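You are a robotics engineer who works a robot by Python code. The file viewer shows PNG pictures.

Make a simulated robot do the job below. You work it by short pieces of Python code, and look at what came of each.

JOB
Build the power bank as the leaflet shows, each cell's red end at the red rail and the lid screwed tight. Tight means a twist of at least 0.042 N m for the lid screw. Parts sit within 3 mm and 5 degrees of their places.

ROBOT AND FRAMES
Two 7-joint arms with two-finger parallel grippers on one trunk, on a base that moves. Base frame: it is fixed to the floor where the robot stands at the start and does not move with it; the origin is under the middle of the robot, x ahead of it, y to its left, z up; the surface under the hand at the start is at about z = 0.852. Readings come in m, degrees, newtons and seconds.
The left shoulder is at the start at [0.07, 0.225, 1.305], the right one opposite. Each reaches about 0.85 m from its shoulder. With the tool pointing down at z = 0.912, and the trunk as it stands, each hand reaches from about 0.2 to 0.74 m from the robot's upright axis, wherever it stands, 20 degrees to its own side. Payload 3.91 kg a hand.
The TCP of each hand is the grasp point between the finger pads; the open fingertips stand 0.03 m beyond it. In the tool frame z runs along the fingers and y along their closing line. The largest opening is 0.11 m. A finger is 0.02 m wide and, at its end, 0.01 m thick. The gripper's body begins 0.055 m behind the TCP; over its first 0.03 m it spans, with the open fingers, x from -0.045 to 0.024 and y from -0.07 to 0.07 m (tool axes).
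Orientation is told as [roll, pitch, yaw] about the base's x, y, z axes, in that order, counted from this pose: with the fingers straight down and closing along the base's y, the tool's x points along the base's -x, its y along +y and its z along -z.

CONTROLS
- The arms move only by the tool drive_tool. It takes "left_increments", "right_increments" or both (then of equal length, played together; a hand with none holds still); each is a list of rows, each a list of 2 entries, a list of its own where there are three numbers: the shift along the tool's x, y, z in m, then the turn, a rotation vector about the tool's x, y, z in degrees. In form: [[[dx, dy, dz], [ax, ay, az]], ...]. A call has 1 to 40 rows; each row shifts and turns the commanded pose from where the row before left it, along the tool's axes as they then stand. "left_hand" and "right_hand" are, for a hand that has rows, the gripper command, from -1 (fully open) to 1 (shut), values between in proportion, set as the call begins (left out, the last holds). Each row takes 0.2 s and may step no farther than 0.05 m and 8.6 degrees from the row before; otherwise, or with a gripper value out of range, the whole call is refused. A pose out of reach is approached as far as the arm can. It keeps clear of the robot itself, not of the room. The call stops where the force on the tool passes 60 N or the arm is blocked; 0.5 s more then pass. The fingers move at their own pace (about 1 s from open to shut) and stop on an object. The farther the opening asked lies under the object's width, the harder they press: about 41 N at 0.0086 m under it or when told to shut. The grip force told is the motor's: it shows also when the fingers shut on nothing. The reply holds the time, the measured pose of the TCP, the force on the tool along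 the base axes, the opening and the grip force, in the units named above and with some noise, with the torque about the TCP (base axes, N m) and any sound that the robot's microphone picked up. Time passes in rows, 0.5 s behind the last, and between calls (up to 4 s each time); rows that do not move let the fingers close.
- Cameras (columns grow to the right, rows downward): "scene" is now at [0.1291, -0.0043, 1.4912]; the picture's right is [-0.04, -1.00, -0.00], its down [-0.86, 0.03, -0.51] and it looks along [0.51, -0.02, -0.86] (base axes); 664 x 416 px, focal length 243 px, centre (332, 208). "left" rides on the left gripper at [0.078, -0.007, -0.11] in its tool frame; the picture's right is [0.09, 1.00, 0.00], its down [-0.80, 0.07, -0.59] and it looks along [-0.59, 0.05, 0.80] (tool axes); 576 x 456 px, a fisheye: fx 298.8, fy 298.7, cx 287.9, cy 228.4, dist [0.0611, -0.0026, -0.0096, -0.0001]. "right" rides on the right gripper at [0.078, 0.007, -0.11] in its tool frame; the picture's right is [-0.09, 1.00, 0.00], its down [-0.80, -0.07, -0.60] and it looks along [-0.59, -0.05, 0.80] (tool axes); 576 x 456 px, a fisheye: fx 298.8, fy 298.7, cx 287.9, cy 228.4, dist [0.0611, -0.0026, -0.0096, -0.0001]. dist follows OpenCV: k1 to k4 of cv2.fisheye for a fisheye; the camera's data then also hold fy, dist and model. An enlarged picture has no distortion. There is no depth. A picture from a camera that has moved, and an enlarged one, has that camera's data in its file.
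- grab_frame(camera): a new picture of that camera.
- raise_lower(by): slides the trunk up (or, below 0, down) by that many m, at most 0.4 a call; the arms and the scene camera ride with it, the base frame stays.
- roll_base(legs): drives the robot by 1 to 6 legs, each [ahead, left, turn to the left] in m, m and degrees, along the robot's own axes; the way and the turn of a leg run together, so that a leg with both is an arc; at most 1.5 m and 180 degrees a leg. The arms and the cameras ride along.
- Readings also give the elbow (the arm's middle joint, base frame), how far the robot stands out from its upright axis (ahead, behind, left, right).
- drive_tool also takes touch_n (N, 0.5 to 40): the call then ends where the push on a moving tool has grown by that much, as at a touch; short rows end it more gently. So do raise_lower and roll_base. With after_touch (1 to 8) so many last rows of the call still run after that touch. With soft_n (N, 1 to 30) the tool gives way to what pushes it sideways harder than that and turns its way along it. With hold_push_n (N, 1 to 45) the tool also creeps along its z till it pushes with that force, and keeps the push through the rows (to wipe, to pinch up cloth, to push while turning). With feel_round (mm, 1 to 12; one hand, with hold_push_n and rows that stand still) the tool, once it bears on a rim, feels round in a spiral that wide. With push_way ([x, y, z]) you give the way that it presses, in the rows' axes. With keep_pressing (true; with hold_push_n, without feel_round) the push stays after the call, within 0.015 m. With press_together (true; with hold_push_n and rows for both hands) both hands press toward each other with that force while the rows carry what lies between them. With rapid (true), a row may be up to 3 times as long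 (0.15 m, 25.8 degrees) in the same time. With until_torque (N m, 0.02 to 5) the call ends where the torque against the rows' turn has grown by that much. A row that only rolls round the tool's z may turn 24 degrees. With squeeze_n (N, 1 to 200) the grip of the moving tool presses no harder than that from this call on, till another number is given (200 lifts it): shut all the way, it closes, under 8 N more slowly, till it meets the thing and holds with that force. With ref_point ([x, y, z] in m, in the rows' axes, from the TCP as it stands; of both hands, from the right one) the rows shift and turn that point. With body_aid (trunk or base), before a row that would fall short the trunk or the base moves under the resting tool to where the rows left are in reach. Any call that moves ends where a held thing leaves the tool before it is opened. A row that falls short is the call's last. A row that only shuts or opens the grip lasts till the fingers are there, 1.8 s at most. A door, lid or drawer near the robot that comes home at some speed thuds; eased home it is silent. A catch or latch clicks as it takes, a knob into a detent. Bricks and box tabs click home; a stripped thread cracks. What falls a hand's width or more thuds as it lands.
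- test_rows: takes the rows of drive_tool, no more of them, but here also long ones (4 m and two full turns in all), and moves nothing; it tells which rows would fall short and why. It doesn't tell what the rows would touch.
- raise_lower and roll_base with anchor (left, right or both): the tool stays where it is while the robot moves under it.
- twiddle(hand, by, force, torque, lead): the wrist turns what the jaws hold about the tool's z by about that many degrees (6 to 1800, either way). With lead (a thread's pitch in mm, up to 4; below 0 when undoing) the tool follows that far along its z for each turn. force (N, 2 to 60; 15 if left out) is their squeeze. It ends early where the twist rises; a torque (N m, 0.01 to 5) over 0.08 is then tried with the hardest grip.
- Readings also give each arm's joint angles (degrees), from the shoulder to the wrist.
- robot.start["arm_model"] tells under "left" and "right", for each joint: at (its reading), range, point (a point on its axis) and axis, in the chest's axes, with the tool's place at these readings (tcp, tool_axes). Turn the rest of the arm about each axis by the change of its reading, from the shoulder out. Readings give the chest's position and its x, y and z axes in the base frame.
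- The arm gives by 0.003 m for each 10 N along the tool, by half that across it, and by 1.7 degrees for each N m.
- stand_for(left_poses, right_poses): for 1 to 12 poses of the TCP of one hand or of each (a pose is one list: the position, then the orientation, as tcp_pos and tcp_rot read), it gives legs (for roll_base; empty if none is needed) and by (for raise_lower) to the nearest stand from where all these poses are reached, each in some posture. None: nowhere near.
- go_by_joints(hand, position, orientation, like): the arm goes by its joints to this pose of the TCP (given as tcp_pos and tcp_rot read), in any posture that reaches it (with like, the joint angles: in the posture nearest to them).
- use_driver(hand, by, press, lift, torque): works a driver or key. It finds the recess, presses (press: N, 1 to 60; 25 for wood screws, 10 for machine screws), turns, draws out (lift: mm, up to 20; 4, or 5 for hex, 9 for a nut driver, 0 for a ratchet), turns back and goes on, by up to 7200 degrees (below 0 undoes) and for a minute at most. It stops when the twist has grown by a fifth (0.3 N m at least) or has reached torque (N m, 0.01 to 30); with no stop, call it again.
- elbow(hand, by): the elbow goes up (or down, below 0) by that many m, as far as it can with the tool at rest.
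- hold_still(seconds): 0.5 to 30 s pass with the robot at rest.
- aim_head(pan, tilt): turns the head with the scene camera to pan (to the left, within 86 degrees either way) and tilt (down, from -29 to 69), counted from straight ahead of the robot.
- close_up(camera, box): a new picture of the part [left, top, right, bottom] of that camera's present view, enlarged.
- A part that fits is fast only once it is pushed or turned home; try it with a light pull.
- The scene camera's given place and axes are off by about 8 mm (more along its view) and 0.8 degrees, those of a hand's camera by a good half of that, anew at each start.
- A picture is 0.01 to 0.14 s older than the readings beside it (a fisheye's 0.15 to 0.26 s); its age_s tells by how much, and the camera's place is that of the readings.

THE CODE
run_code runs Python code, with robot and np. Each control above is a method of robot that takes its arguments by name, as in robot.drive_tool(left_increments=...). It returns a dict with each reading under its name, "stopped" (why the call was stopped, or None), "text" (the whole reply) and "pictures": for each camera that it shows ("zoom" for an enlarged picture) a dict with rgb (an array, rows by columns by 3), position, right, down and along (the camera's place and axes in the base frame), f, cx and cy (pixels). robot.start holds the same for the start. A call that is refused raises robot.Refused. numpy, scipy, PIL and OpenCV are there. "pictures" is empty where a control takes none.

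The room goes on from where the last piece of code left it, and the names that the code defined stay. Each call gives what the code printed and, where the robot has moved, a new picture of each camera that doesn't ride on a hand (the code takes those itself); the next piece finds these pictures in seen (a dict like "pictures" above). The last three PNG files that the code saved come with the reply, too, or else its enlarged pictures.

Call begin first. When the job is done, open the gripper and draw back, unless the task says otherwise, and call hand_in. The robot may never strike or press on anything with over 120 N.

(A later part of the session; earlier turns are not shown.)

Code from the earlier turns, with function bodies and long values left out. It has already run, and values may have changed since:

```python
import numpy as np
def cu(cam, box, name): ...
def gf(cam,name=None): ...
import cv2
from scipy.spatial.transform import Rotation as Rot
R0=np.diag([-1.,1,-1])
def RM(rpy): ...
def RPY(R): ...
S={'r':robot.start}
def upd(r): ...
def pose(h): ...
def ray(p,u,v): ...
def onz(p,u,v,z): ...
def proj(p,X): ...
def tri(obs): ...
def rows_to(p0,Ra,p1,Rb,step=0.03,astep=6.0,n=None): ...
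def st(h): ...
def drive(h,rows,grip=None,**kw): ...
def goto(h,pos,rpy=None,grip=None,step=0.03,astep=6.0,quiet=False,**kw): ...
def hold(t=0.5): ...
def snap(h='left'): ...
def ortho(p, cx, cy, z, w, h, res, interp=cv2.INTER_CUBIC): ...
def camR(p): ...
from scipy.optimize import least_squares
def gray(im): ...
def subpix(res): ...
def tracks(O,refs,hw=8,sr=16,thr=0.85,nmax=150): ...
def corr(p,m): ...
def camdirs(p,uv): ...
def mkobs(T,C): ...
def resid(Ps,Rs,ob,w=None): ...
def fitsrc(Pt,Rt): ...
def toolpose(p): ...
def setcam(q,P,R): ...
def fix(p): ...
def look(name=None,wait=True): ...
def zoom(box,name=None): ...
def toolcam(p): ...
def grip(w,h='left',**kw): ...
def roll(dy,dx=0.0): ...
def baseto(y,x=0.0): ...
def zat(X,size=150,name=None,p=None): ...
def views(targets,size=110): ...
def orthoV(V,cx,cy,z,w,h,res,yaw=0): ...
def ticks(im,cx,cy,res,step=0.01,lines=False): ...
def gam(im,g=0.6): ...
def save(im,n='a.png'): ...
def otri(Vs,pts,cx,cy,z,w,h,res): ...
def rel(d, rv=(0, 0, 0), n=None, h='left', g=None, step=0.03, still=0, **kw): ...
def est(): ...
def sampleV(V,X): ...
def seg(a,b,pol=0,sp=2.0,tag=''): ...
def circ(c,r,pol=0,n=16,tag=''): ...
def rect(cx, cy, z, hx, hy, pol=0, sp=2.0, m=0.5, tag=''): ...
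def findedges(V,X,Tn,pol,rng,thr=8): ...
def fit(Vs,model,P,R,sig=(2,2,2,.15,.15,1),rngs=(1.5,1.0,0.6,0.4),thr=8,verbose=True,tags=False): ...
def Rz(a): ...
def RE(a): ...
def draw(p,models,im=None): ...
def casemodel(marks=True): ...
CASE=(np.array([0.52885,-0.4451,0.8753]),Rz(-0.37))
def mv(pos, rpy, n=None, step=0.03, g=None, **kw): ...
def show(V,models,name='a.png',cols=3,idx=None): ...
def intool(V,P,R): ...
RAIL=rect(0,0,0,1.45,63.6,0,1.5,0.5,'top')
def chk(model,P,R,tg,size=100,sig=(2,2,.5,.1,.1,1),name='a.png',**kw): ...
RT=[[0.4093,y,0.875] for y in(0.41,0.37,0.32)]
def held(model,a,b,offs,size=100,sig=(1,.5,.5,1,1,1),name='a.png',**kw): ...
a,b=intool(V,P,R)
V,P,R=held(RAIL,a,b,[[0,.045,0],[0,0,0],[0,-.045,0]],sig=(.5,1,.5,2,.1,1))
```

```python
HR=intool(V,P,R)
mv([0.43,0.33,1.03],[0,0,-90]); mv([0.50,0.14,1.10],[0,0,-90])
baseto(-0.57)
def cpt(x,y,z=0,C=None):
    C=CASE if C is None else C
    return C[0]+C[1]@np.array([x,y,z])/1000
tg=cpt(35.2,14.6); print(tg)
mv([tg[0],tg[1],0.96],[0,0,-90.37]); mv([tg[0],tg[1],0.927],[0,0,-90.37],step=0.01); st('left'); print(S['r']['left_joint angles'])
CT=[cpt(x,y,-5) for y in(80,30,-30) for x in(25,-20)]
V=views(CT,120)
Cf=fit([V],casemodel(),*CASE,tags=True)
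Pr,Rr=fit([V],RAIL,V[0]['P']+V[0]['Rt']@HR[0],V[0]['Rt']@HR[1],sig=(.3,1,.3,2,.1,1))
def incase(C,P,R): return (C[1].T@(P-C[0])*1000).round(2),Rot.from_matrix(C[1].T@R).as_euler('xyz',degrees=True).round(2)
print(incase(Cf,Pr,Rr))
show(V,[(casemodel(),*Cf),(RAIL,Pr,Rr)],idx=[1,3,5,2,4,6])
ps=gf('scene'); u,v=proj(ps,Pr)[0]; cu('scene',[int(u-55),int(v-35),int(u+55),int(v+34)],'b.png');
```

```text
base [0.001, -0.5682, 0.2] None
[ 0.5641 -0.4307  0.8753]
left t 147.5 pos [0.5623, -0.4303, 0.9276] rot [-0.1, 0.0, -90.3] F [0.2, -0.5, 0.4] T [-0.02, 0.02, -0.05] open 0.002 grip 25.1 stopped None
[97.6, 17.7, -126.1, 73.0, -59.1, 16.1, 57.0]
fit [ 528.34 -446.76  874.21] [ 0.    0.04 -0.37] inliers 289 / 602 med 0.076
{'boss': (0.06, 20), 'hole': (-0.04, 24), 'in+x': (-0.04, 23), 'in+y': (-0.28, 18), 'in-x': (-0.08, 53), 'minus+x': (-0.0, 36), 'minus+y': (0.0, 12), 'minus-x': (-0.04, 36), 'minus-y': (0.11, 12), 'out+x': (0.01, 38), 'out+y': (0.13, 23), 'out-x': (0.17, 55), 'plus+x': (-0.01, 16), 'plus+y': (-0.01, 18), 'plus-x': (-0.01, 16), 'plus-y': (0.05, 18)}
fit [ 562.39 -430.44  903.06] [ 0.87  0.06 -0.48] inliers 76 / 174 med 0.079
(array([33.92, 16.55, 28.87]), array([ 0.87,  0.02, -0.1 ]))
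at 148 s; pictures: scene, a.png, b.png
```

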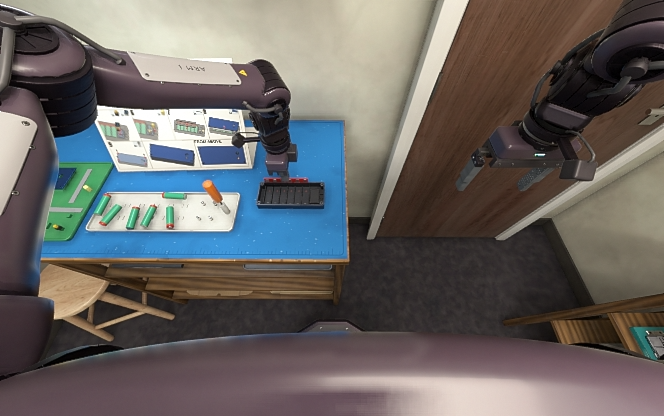

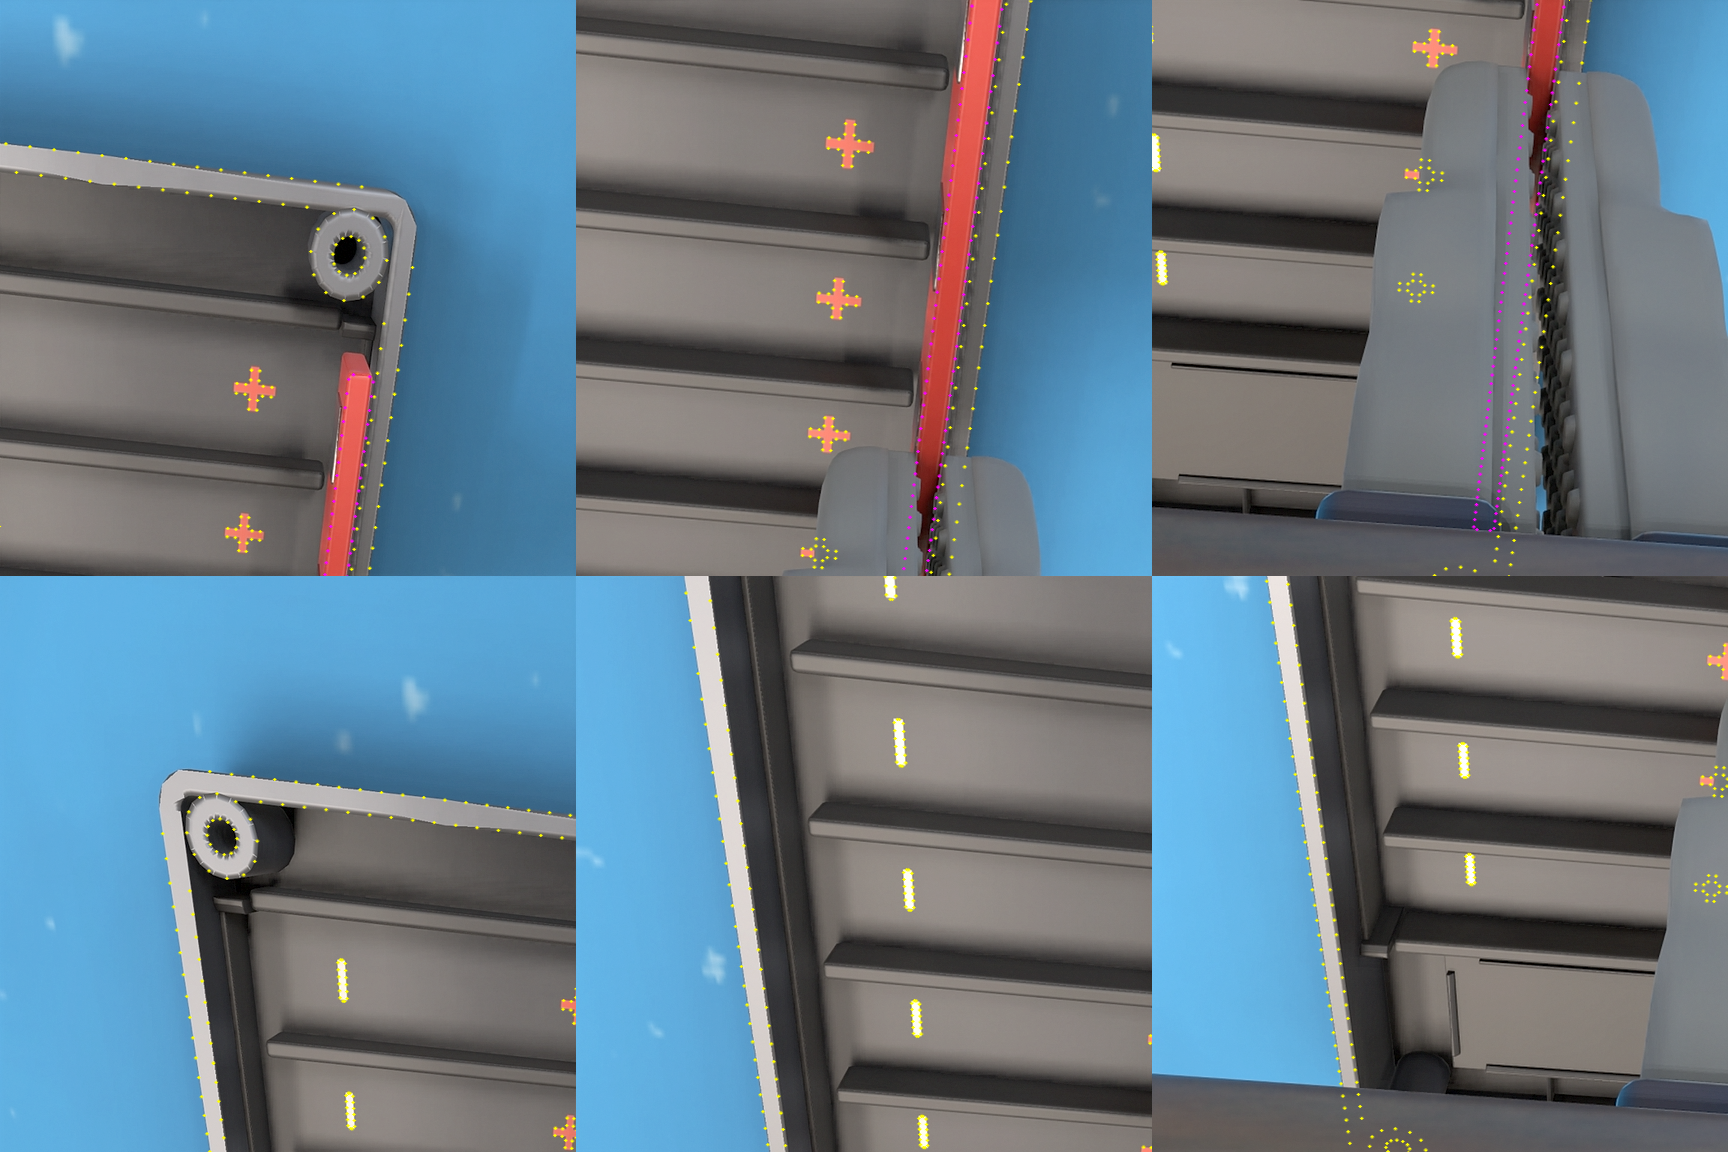

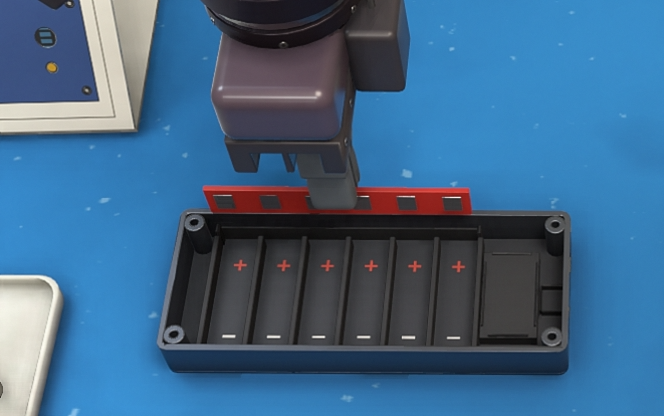

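```python
CM_=casemodel()
def locate(tgs,size=120,model=None,verbose=False):
    global CASE_LAST
    V=views([cpt(*t) for t in tgs],size)
    C=fit([V],CM_ if model is None else model,*CASE,rngs=(2.0,1.5,1.0,0.6,0.4),verbose=verbose)
    CASE_LAST=C
    return V,C
def servo(H,target,tgs,eul=(0,0,0),tol=(0.2,0.3,0.6),atol=0.15,nmax=6,model=None,rot=(0,0,1),gain=1.0,size=120,maxd=30):
    for i in range(nmax+1):
        V,C=locate(tgs,size,model); p=V[0]
        Po,Ro=p['P']+p['Rt']@H[0],p['Rt']@H[1]; a,e=incase(C,Po,Ro)
        d=np.array(target)-a; rv=np.degrees(Rot.from_matrix(C[1]@RE(eul)@Ro.T).as_rotvec())*np.array(rot)
        print(i,'obj',a,e,'case dev',((C[0]-CASE[0])*1000).round(1),'F',S['r'].get('left_mean force'))
        if (np.all(abs(d)<tol) and np.all(abs(rv)<atol)) or i==nmax: break
        if np.abs(d).max()>maxd: print('too far'); break
        d=np.where(abs(d)<np.array(tol)*0.5,0,d); rv=np.where(abs(rv)<atol*0.6,0,rv)
        dd=C[1]@d/1000*gain-np.cross(np.radians(rv),Po-p['P'])
        r=rel(dd,rv,step=0.004)
        if r['stopped']: break
    return V,C,Po,Ro
TG=[(25,80,-5),(-20,80,-5),(25,30,-5),(-20,30,-5),(-20,-30,-5)]
V,C,Po,Ro=servo(HR,(35.3,14.6,22),TG,rot=(0.7,0,1),tol=(0.4,0.5,1))
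V,C,Po,Ro=servo(HR,(35.3,14.6,12.5),TG,rot=(0.7,0,1))
show(V,[(CM_,*C),(RAIL,Po,Ro)],idx=[1,3])
```

```text
0 obj [33.9  16.89 28.91] [ 0.68  0.02 -0.07] case dev [-0.5 -1.6 -1.1] F [-0.11, 0.17, -0.55]
1 obj [35.06 13.35 20.26] [ 0.26  0.04 -0.1 ] case dev [-1.  -0.8 -0.6] F [-0.29, -0.25, -0.69]
2 obj [35.38 15.64 22.81] [ 0.27  0.01 -0.12] case dev [-1.3 -1.5 -1. ] F [-0.5, 0.21, -0.44]
3 obj [35.35 12.13 21.67] [-0.3   0.12 -0.09] case dev [-0.9  0.6 -0.4] F [0.26, -0.41, -0.05]
4 obj [35.61 17.32 21.61] [-0.2   0.09 -0.08] case dev [-0.1 -1.4 -0.2] F [-0.07, 0.28, 0.11]
5 obj [34.89 14.4  21.98] [-0.23  0.06 -0.1 ] case dev [-0.8 -1.7 -0.9] F [-0.21, -0.1, -0.25]
6 obj [35.15 14.32 22.17] [ 0.38  0.17 -0.13] case dev [-0.5 -1.9 -1. ] F [-0.07, -0.13, -0.06]
0 obj [35.59 14.54 21.74] [ 0.33  0.13 -0.08] case dev [-1.3 -2.1 -0.1] F [0.2, -0.26, -0.1]
1 obj [34.3  14.78 12.2 ] [-0.06 -0.26 -0.12] case dev [-1.  -1.3 -0.7] F [0.15, -0.21, 0.07]
2 obj [35.65 13.98 12.81] [-0.1  -0.26 -0.1 ] case dev [-0.4 -2.1  0.1] F [-0.13, -0.1, 0.32]
3 obj [36.01 15.14 13.03] [-0.03 -0.12  0.41] case dev [-0.5 -2.2 -1. ] F [0.06, 0.0, 0.07]
4 obj [35.5  14.26 12.55] [ 0.02 -0.18 -0.09] case dev [-0.5 -1.9 -0.7] F [-0.3, 0.35, -0.14]
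5 obj [35.74 14.31 12.72] [-0.01 -0.2  -0.06] case dev [-0.7 -1.9 -0.7] F [-0.4, -0.01, 0.08]
6 obj [34.95 14.38 13.06] [-0.01 -0.19 -0.08] case dev [-0.5 -1.6 -0.8] F [-0.2, 0.08, 0.25]
at 162 s; pictures: scene, a.png
```

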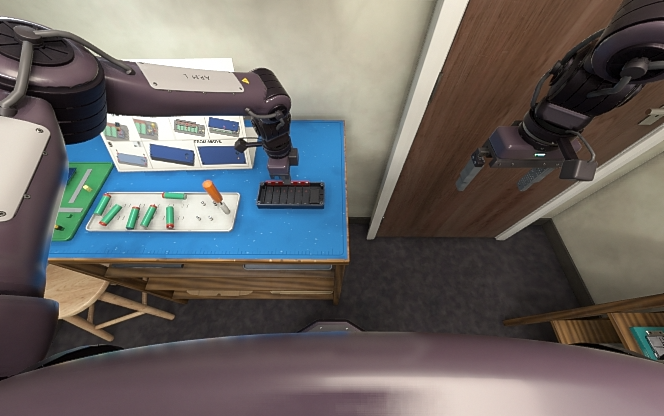

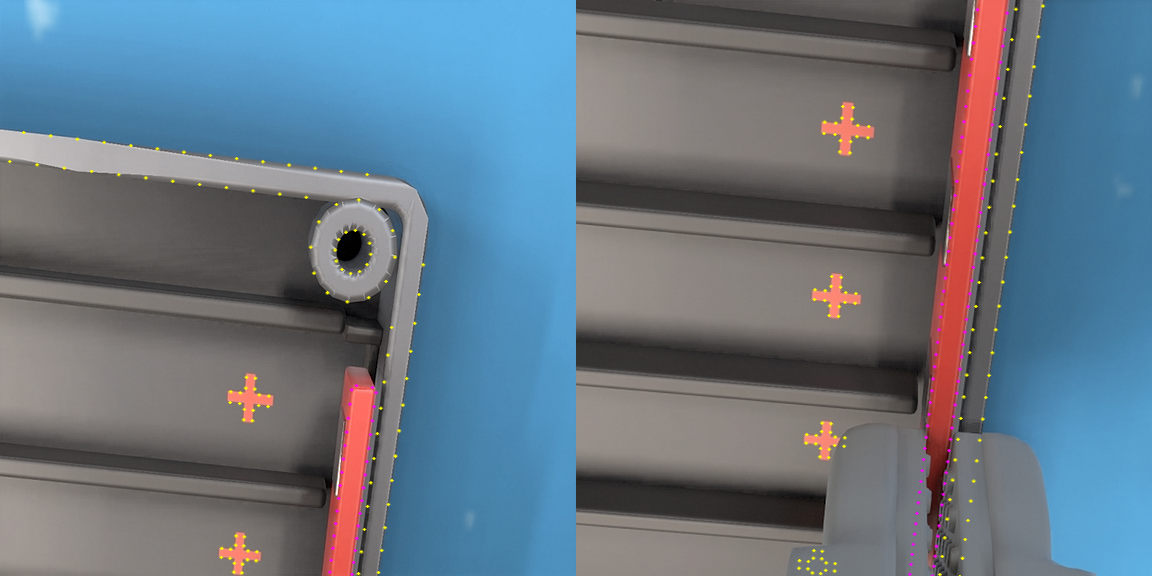

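```python
CASE=(CASE[0]+np.array([-0.6,-1.7,-0.6])/1000,CASE[1])
def meas(H,tgs,model=None,size=120):
    return servo(H,(0,0,0),tgs,nmax=0,model=model,size=size)
for dz in(2.0,2.0):
    rel([0,0,-dz/1000],touch_n=3); V,C,Po,Ro=meas(HR,TG)
show(V,[(CM_,*C),(RAIL,Po,Ro)],idx=[1,3])
```

```text
0 obj [35.64 15.45 11.42] [ 0.04 -0.18 -0.06] case dev [ 0.2 -0.4  0.8] F [-0.58, 0.3, 1.13]
STOPPED: stopped in row 1 (left hand): the force on the tool changed by as much as was asked; the commanded pose now lies on the row's line, as far along as the tool got
0 obj [35.44 15.4  11.52] [ 0.03 -0.16 -0.1 ] case dev [ 0.3 -0.4  0.7] F [-0.36, 0.11, -0.14]
at 164 s; pictures: scene, a.png
```

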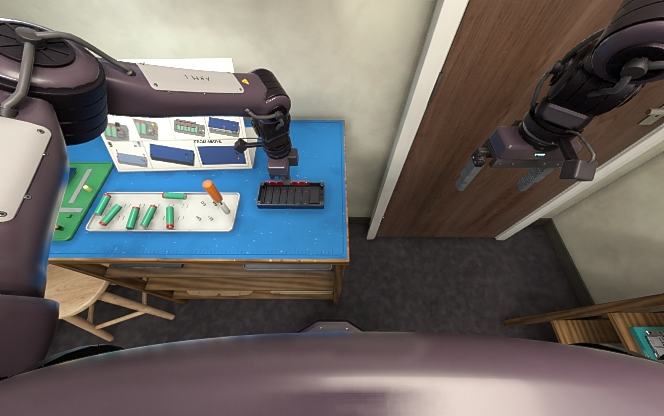

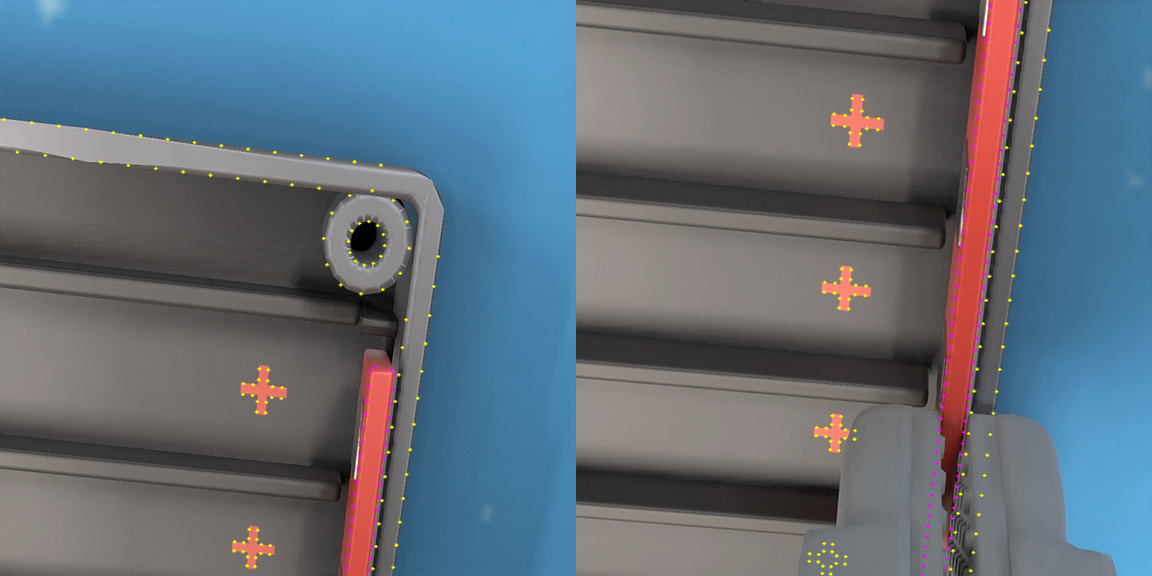

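```python
V,C,Po,Ro=servo(HR,(34.9,14.6,12.0),TG,rot=(0,0,0),gain=0.7,tol=(0.25,0.4,0.8),nmax=4)
for dz in(1.5,1.5):
    r=rel([0,0,-dz/1000],touch_n=3); V,C,Po,Ro=meas(HR,TG)
    if r['stopped'] or S['r']['left_mean force'][2]>1: break
show(V,[(CM_,*C),(RAIL,Po,Ro)],idx=[1,3])
ps=gf('scene'); u,v=proj(ps,Po)[0]; cu('scene',[int(u-55),int(v-35),int(u+55),int(v+34)],'b.png');
```

```text
0 obj [35.52 15.53 11.47] [ 0.04 -0.16 -0.1 ] case dev [ 0.1 -0.4  0.8] F [0.02, 0.66, 0.23]
1 obj [34.35 14.34 11.91] [ 0.01 -0.24 -0.09] case dev [ 0.1  0.7 -0.2] F [0.18, -0.01, -0.56]
2 obj [34.74 14.52 11.26] [-0.08 -0.18 -0.06] case dev [0.2 0.6 0.2] F [0.52, 0.41, 0.59]
0 obj [34.07 14.53 10.15] [-0.19 -0.18 -0.04] case dev [0.4 0.  0. ] F [0.27, -0.29, 2.25]
at 168 s; pictures: scene, a.png, b.png
```

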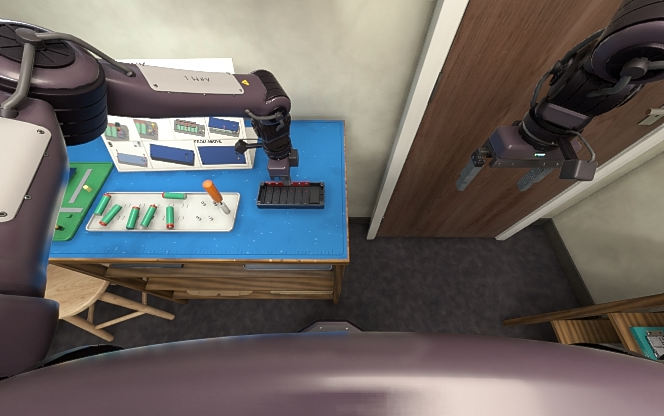

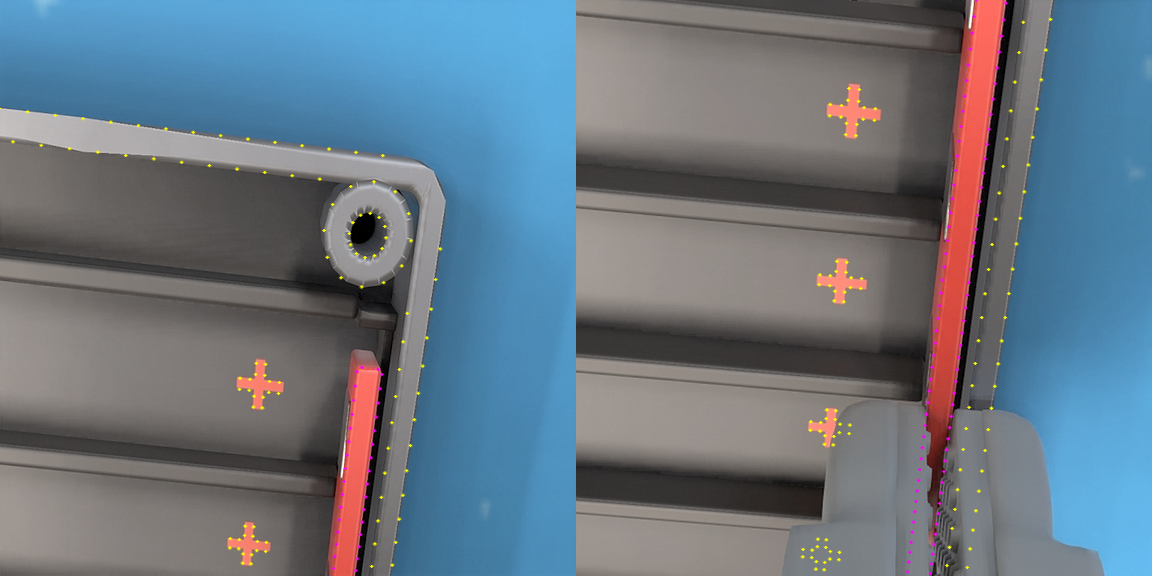

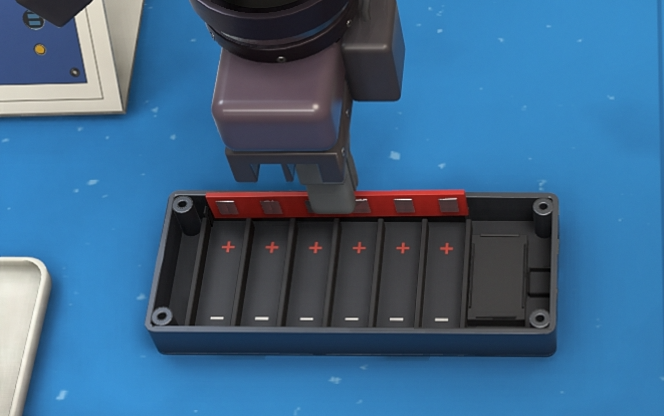

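```python
st('left')
def sview(X,name=None,w=110):
    ps=gf('scene'); u,v=proj(ps,X)[0]; h=w*416/664
    z=dict(cu('scene',[int(u-w/2),int(v-h/2),int(u+w/2),int(v+h/2)],name or 'tmp.png')); return [z]
import os
SV=sview(CASE[0]); os.remove('tmp.png')
z=SV[0]
# rough alignment from the four holes
pts=np.array([(182,204),(542,206),(161,316),(540,318)],float)
print(proj(z,np.array([cpt(32.7,90.25),cpt(32.7,-90.25),cpt(-32.7,90.25),cpt(-32.7,-90.25)])))
big=cv2.resize(gam(z['rgb'][160:370,130:580]),None,fx=4,fy=4,interpolation=cv2.INTER_CUBIC); save(big,'a.png')
```

```text
left t 167.9 pos [0.5631, -0.432, 0.9105] rot [0.2, -0.9, -90.3] F [-0.6, 0.4, 2.7] T [-0.07, 0.01, 0.01] open 0.002 grip 24.3 stopped None
[[166.8731 156.3589]
 [519.4145 159.2015]
 [146.2367 265.7095]
 [515.2201 268.8533]]
at 168 s; pictures: a.png
```

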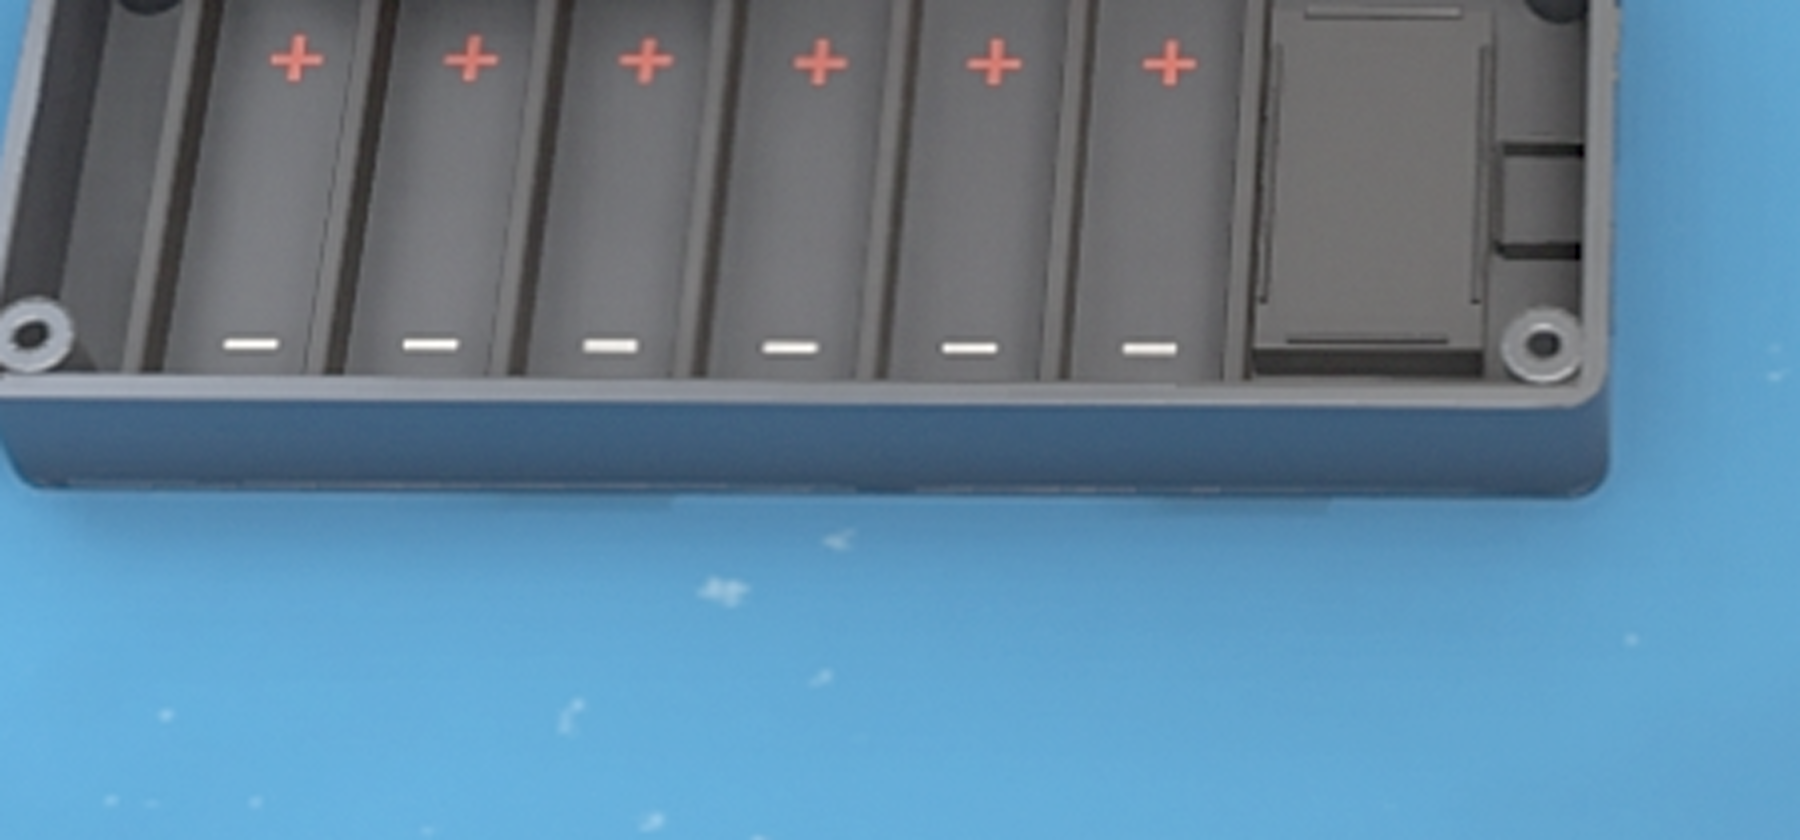

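```python
o=z['position']; hn=[cpt(-32.7,90.25),cpt(-32.7,-90.25)]; uv=np.array([(138,243.5),(515.5,246.3)])
s=least_squares(lambda d:(proj(z,np.array(hn)+d)-uv).ravel(),np.zeros(3),x_scale=.001); dS=s.x; print(dS)
Cs=fit([SV],CM_,CASE[0]+dS,CASE[1],sig=(5,5,5,1,1,1),rngs=(2,1.5,1,1),tags=True)
def box(hx,hy,z0,z1,cx=0,cy=0,sp=4): return rect(cx,cy,z1,hx,hy,0,sp,0,'t')+rect(cx,cy,z0,hx,hy,0,sp,0,'b')
a,e=incase(C,Po,Ro)
face=seg([-1.5,-63.6,0],[-1.5,63.6,0],0,6)+seg([-1.5,-63.6,-18],[-1.5,63.6,-18],0,6)+seg([1.5,-63.6,0],[1.5,63.6,0],0,6)
zz=dict(z); k=4; x0,y0=130,90; zz['rgb']=cv2.resize(z['rgb'][y0:y0+130,x0:580],None,fx=k,fy=k,interpolation=cv2.INTER_CUBIC); zz['f']=z['f']*k; zz['cx']=(z['cx']-x0+.5)*k-.5; zz['cy']=(z['cy']-y0+.5)*k-.5
div=sum([seg([33.25,81.2-22.2*i-.5,-12],[33.25,81.2-22.2*i+.5,-12]) for i in range(7)],[])
save(draw(zz,[(CM_,*Cs),(face,Cs[0]+Cs[1]@a/1000,Cs[1]@RE(e)),(div,*Cs)]),'a.png')
```

```text
[ 0.0009 -0.0009  0.0193]
fit [ 529.98 -447.12  893.56] [ 0.5  -0.81  0.07] inliers 267 / 602 med 0.15
{'boss': (0.1, 39), 'hole': (0.15, 48), 'in+x': (0.21, 40), 'in+y': (0.05, 18), 'in-x': (0.09, 48), 'in-y': (-0.07, 18), 'minus+x': (-0.09, 36), 'minus+y': (-0.2, 12), 'minus-x': (0.14, 36), 'minus-y': (0.28, 12), 'out+x': (-0.05, 45), 'out+y': (0.05, 21), 'out-x': (-0.08, 60), 'out-y': (-0.45, 5), 'plus+x': (0.04, 24), 'plus+y': (-0.09, 24), 'plus-x': (-0.01, 24), 'plus-y': (0.0, 24)}
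at 168 s; pictures: a.png
```

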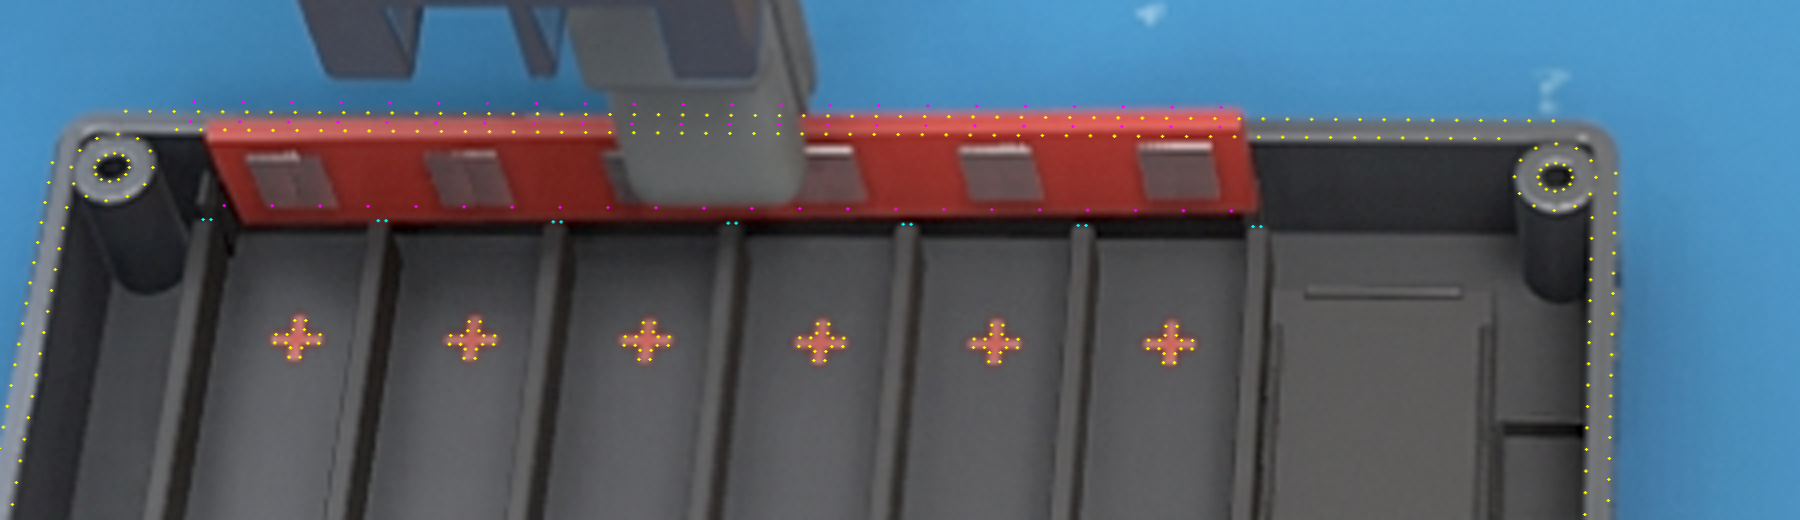

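```python
def onplane_case(p,Cc,u,v,axis,val):
    o,d=ray(p,u,v); o=Cc[1].T@(o-Cc[0])*1000; d=Cc[1].T@d; return o+d*(val-o[axis])/d[axis]
for n,uv in dict(TL=(208,143),TR=(1246,129),BL=(243,226),BR=(1257,212)).items(): print(n,onplane_case(zz,Cs,*uv,0,32.4).round(1))
print('tip',onplane_case(zz,Cs,715,205,0,26).round(1))
print('hand cam end', onplane_case(V[1],C,368,369,2,10).round(2),onplane_case(V[1],C,368,369,2,6).round(2), 'bottom',onplane_case(V[1],C,364,351,2,-12).round(2), 'block',onplane_case(V[1],C,377,322,2,-9).round(2))
print(incase(C,V[0]['P'],V[0]['Rt']@R0))
z2=dict(zz); save(draw(z2,[]),'a.png')
```

```text
TL [32.4 76.9  5.6]
TR [ 32.4 -52.3  10. ]
BL [ 32.4  76.6 -12.3]
BR [ 32.4 -52.4  -7.8]
tip [26.  13.9  2.1]
hand cam end [33.94 77.99 10.  ] [34.26 77.43  6.  ] bottom [ 34.86  76.97 -12.  ] block [35.85 80.76 -9.  ]
(array([34.19, 14.3 , 35.36]), array([  0.24,  -0.85, -89.89]))
at 168 s; pictures: a.png
```

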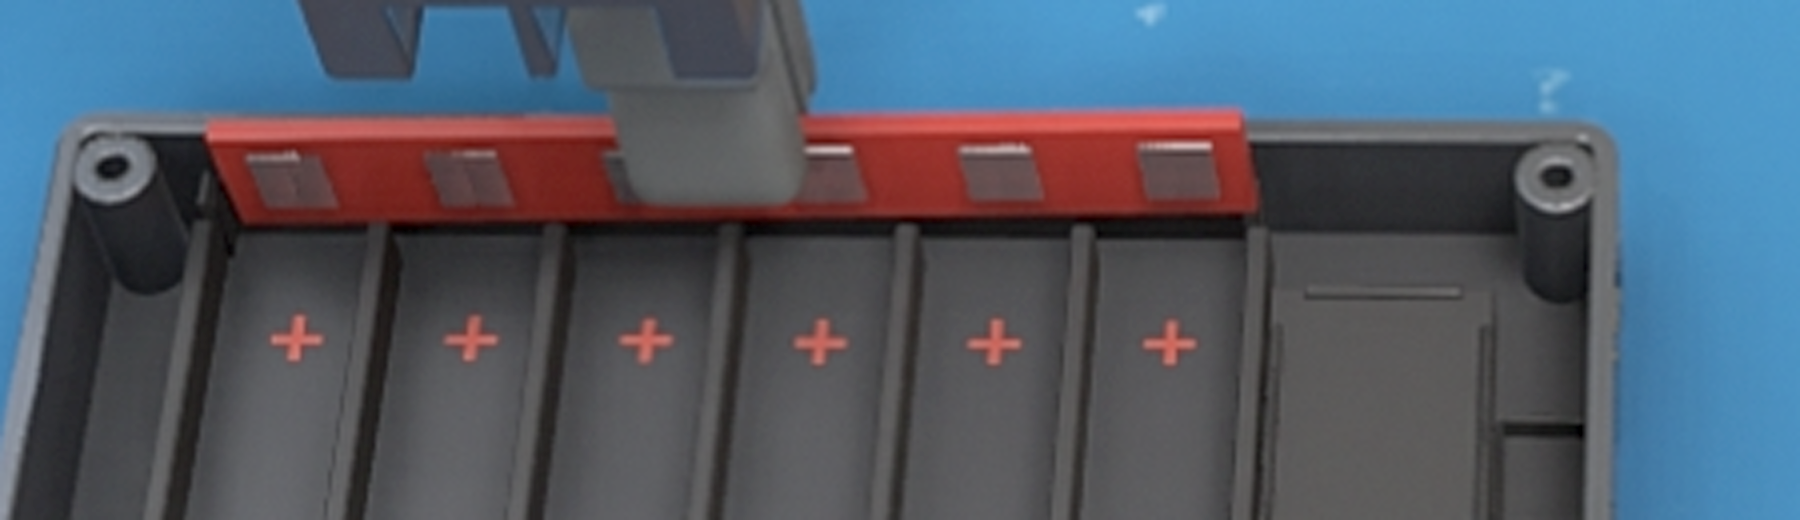

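```python
def tocase(V,C):
    out=[]
    for p in V:
        q=dict(p); q['position']=C[1].T@(np.array(p['position'])-C[0])
        for k in('right','down','along'): q[k]=C[1].T@np.array(p[k])
        if 'P' in p: q['P']=C[1].T@(p['P']-C[0]); q['Rt']=C[1].T@p['Rt']
        out.append(q)
    return out
SC0=[Cs[0]-CASE[0],Cs[1]@CASE[1].T]
def sview(X,w=110):
    ps=gf('scene'); u,v=proj(ps,X)[0]; h=w*416/664
    return [dict(robot.close_up(camera='scene',box=[int(u-w/2),int(v-h/2),int(u+w/2),int(v+h/2)])['pictures']['zoom'])]
def scenecase(model=None,verbose=True):
    SV=sview(CASE[0]+SC0[0]); Cs=fit([SV],CM_ if model is None else model,CASE[0]+SC0[0],SC0[1]@CASE[1],sig=(5,5,5,.5,.5,1),rngs=(3,2,1.5,1,1),verbose=verbose)
    return tocase(SV,Cs)
def crop(z,X,w,h,k):
    u,v=proj(z,X)[0]; x0=int(np.clip(u-w/2,0,z['rgb'].shape[1]-w)); y0=int(np.clip(v-h/2,0,z['rgb'].shape[0]-h))
    q={a:b for a,b in z.items() if a!='fl'}; q['rgb']=cv2.resize(z['rgb'][y0:y0+h,x0:x0+w],None,fx=k,fy=k,interpolation=cv2.INTER_CUBIC); q['f']=z['f']*k; q['cx']=(z['cx']-x0+.5)*k-.5; q['cy']=(z['cy']-y0+.5)*k-.5
    return q
RL=64.6
RAIL=rect(0,0,0,1.48,RL,0,1.5,0.5,'top')+seg([-1,RL,0],[1,RL,0],0,0.25,'end')
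RAILS=seg([-1.5,-RL+1,-18],[-1.5,RL-1,-18],0,2,'bot')+seg([1.5,-RL+1,0],[1.5,RL-1,0],0,2,'topfar')+seg([-1.5,RL,-16],[-1.5,RL,-1],0,1,'eL')+seg([-1.5,-RL,-16],[-1.5,-RL,-1],0,1,'eR')
def fit2(pairs,P,R,sig,rngs=(1.5,1,0.7,0.5),thr=8):
    P=np.array(P,float); P0,Rs=P.copy(),R.copy(); sg=np.r_[np.array(sig[:3])/1000,np.radians(sig[3:])]
    for rng in rngs:
        J=[];b=[];tt=[]
        for V,model in pairs:
            A0=np.array([m[0] for m in model]);T0=np.array([m[1] for m in model]);pol=np.array([m[2] for m in model]);tg=np.array([m[3] for m in model])
            X=P+A0@R.T; n,off,ok=findedges(V,X,T0@R.T,pol,rng/1000,thr)
            J.append(np.c_[n,np.cross(X-P,n)][ok]); b.append(off[ok]); tt.append(tg[ok])
        J=np.vstack(J);b=np.concatenate(b);tt=np.concatenate(tt); x0=np.r_[P-P0,Rot.from_matrix(R@Rs.T).as_rotvec()]; x=np.zeros(6)
        for c in (1,.7,.5,.35,.3):
            w=1/(1+((b-J@x)/(c*rng/1000))**2)**2/0.0003**2
            x=np.linalg.solve((J*w[:,None]).T@J+np.diag(1/sg**2),(J*w[:,None]).T@b-x0/sg**2)
        P=P+x[:3];R=Rot.from_rotvec(x[3:]).as_matrix()@R; e=(b-J@x)*1000
    print('fit2',(P*1000).round(2),Rot.from_matrix(R).as_euler('xyz',degrees=True).round(2),{t:(round(float(np.median(e[tt==t])),2),int((tt==t).sum())) for t in np.unique(tt).tolist()})
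    return P,R
Vc=tocase(V,C)
Pc,Rc=fit2([(Vc,RAIL),(tocase(SV,Cs),RAILS)],[0.0341,0.0124,0.0078],RE([-2,-0.2,0]),(1,1,1,1,.05,.5))
HR=intool(Vc,Pc,Rc); print(HR[0]*1000)
rel([0,0,0.003])
V,C,Po,Ro=servo(HR,(35.0,14.7,11.5),TG,rot=(1,0,1),gain=0.75,tol=(0.3,0.3,0.8),atol=0.3,nmax=6)
def railcheck(V,C,Po,Ro,ms=None):
    ms=RAILS if ms is None else ms
    Sc=scenecase(); Vc=tocase(V,C)
    Pc,Rc=fit2([(Vc,RAIL),(Sc,ms)],C[1].T@(Po-C[0]),C[1].T@Ro,(1,1,1,1,.05,.5))
    save(draw(crop(Sc[0],Pc,450,130,4),[(CM_,np.zeros(3),np.eye(3)),(ms,Pc,Rc)]),'b.png'); show(Vc,[(CM_,np.zeros(3),np.eye(3)),(RAIL,Pc,Rc)],idx=[1,3])
    return intool(Vc,Pc,Rc)
H2=railcheck(V,C,Po,Ro); print(H2[0]*1000)
```

```text
fit2 [34.41 12.7   7.6 ] [-1.84 -0.2  -0.03] {'bot': (-0.0, 44), 'eL': (0.01, 16), 'eR': (-0.16, 16), 'end': (0.07, 8), 'top+x': (-0.03, 52), 'top+y': (-0.04, 1), 'top-x': (-0.11, 39), 'topfar': (0.01, 52)}
[-1.1896  0.0993 27.7855]
0 obj [34.48 12.77  9.92] [-1.65 -0.22 -0.08] case dev [-0.1 -0.5  0.2] F [-0.12, 0.14, -0.17]
1 obj [35.67 13.97 11.84] [-0.06 -0.1  -0.05] case dev [-0.7  0.5  0.9] F [-0.22, -0.19, 0.24]
2 obj [34.85 13.86 10.97] [-0.13 -0.09 -0.07] case dev [-0.6 -0.   0.1] F [0.13, 0.08, -0.09]
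3 obj [34.66 14.65 11.33] [-0.14 -0.09 -0.06] case dev [-0.5 -0.5 -0.3] F [-0.02, -0.13, -0.06]
4 obj [34.82 14.79 11.54] [-0.14 -0.1  -0.07] case dev [-0.3 -0.5 -0.2] F [-0.05, 0.17, 0.2]
fit [ 529.88 -447.15  893.78] [ 0.51 -1.01  0.07] inliers 288 / 602 med 0.144
fit2 [34.76 14.77 11.51] [-0.2  -0.1  -0.02] {'bot': (0.04, 55), 'eL': (-0.01, 15), 'eR': (-0.1, 16), 'end': (0.05, 9), 'top+x': (-0.0, 52), 'top+y': (-0.07, 2), 'top-x': (-0.04, 39), 'topfar': (-0.03, 52)}
[-1.2116  0.0395 27.8113]
at 173 s; pictures: scene, b.png, a.png
```

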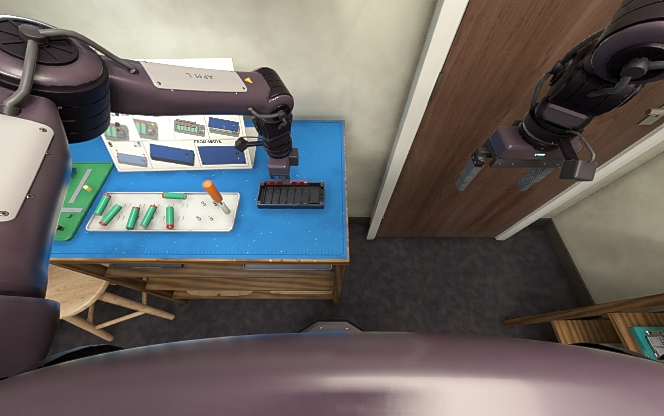

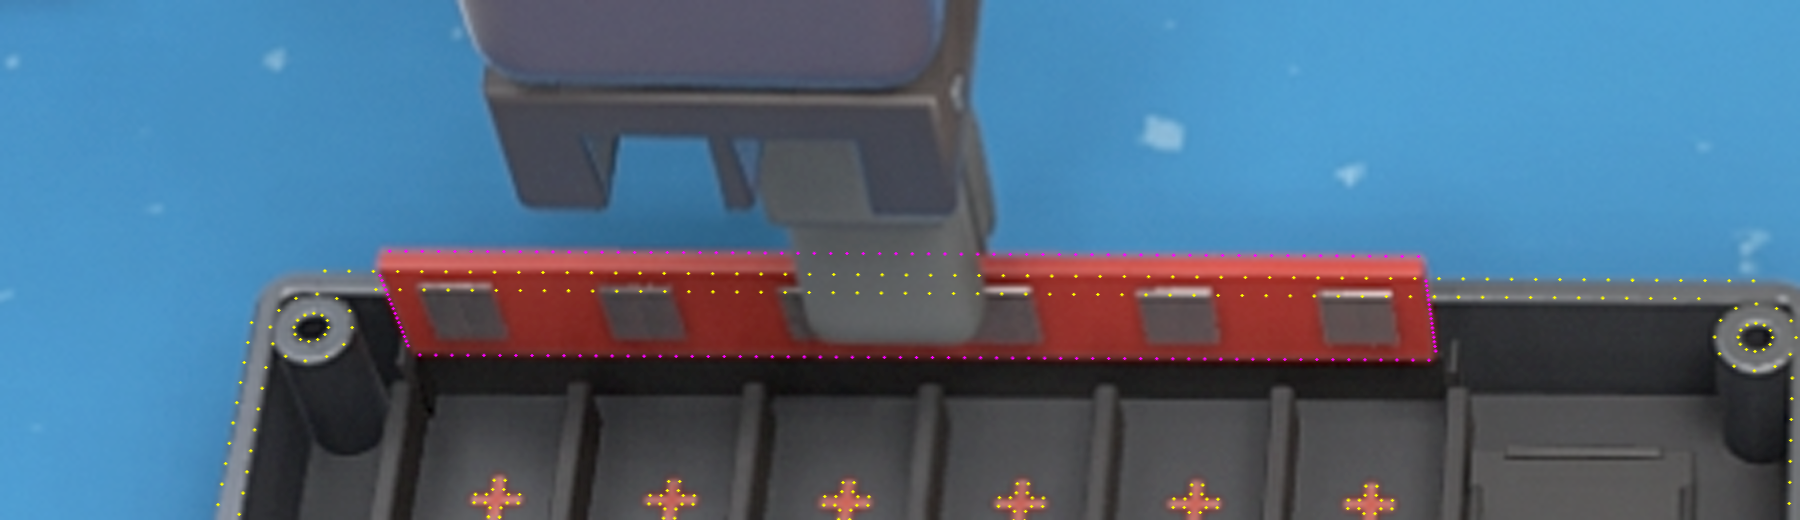

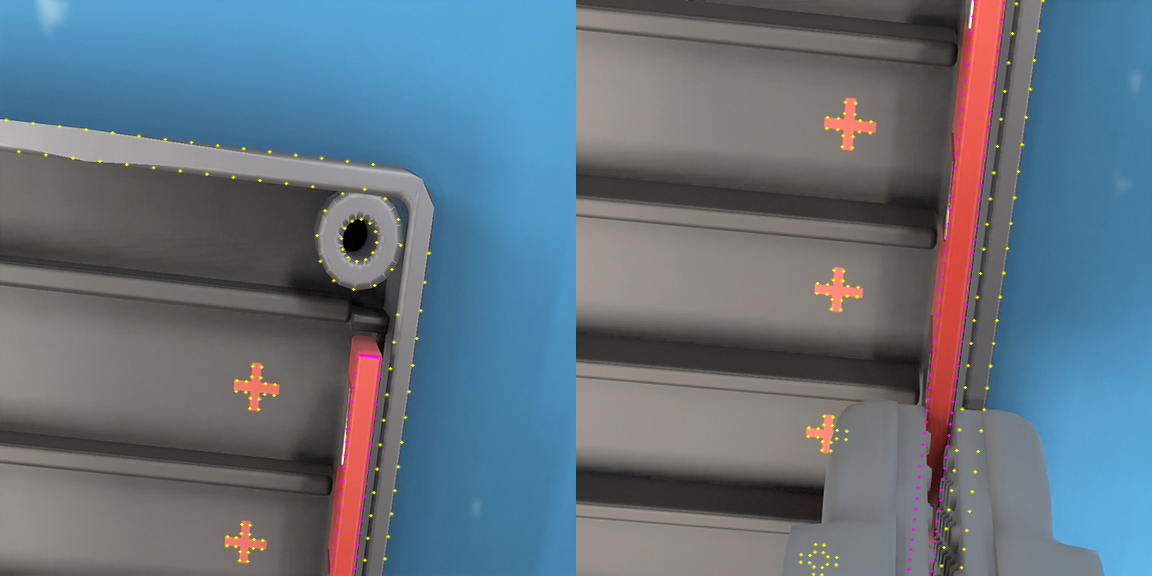

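```python
def descend(H,xy,zend,tgs,dz=1.5,gain=0.6,fmax=1.3,model=None,size=120,nmax=14):
    for i in range(nmax):
        V,C=locate(tgs,size,model); p=V[0]
        Po,Ro=p['P']+p['Rt']@H[0],p['Rt']@H[1]; a,e=incase(C,Po,Ro); f=S['r']['left_mean force']
        print(i,'obj',a,e,'case dev',((C[0]-CASE[0])*1000).round(1),'F',f)
        if f[2]>fmax or a[2]<zend+0.4: break
        d=np.r_[np.clip((np.array(xy)-a[:2])*gain,-1,1),-min(dz,a[2]-zend)]
        r=rel(C[1]@d/1000)
        if r['stopped']: break
    return V,C,Po,Ro
V,C,Po,Ro=descend(HR,(35.15,14.7),3.2,TG)
H2=railcheck(V,C,Po,Ro); print(H2[0]*1000)
```

```text
0 obj [34.88 14.71 11.57] [-0.14 -0.1  -0.07] case dev [-0.3 -0.5 -0.2] F [0.21, 0.27, 0.05]
1 obj [35.13 14.8   9.84] [-0.09 -0.08 -0.09] case dev [-0.5 -0.4  0.6] F [-0.19, -0.14, -0.55]
2 obj [35.45 14.86  9.08] [-0.1  -0.05 -0.07] case dev [-1.1  0.5  0.8] F [-0.44, 0.01, -0.21]
3 obj [34.18 14.93  6.45] [-0.09 -0.08 -0.07] case dev [-0.4  0.5  0.3] F [0.35, -0.15, 0.14]
4 obj [35.36 14.94  5.6 ] [-0.09 -0.02 -0.07] case dev [0.2 0.  0.8] F [-0.27, 0.23, -0.4]
5 obj [35.61 14.16  4.39] [-0.09 -0.1  -0.04] case dev [-0.   0.1  0.4] F [-0.89, 0.14, 0.25]
6 obj [35.11 14.95  2.54] [-0.11 -0.09 -0.07] case dev [-0.8 -0.1  0.8] F [0.48, -0.6, -0.1]
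fit [ 530.1  -447.11  893.35] [ 0.55 -0.85  0.08] inliers 265 / 602 med 0.149
fit2 [35.05 15.09  2.99] [-0.25 -0.09 -0.05] {'bot': (0.2, 3), 'eL': (-0.01, 9), 'eR': (-0.17, 16), 'end': (0.05, 9), 'top+x': (-0.0, 54), 'top+y': (-0.14, 2), 'top-x': (-0.11, 40), 'topfar': (-0.01, 52)}
[-1.0482  0.0454 27.342 ]
at 179 s; pictures: scene, b.png, a.png
```

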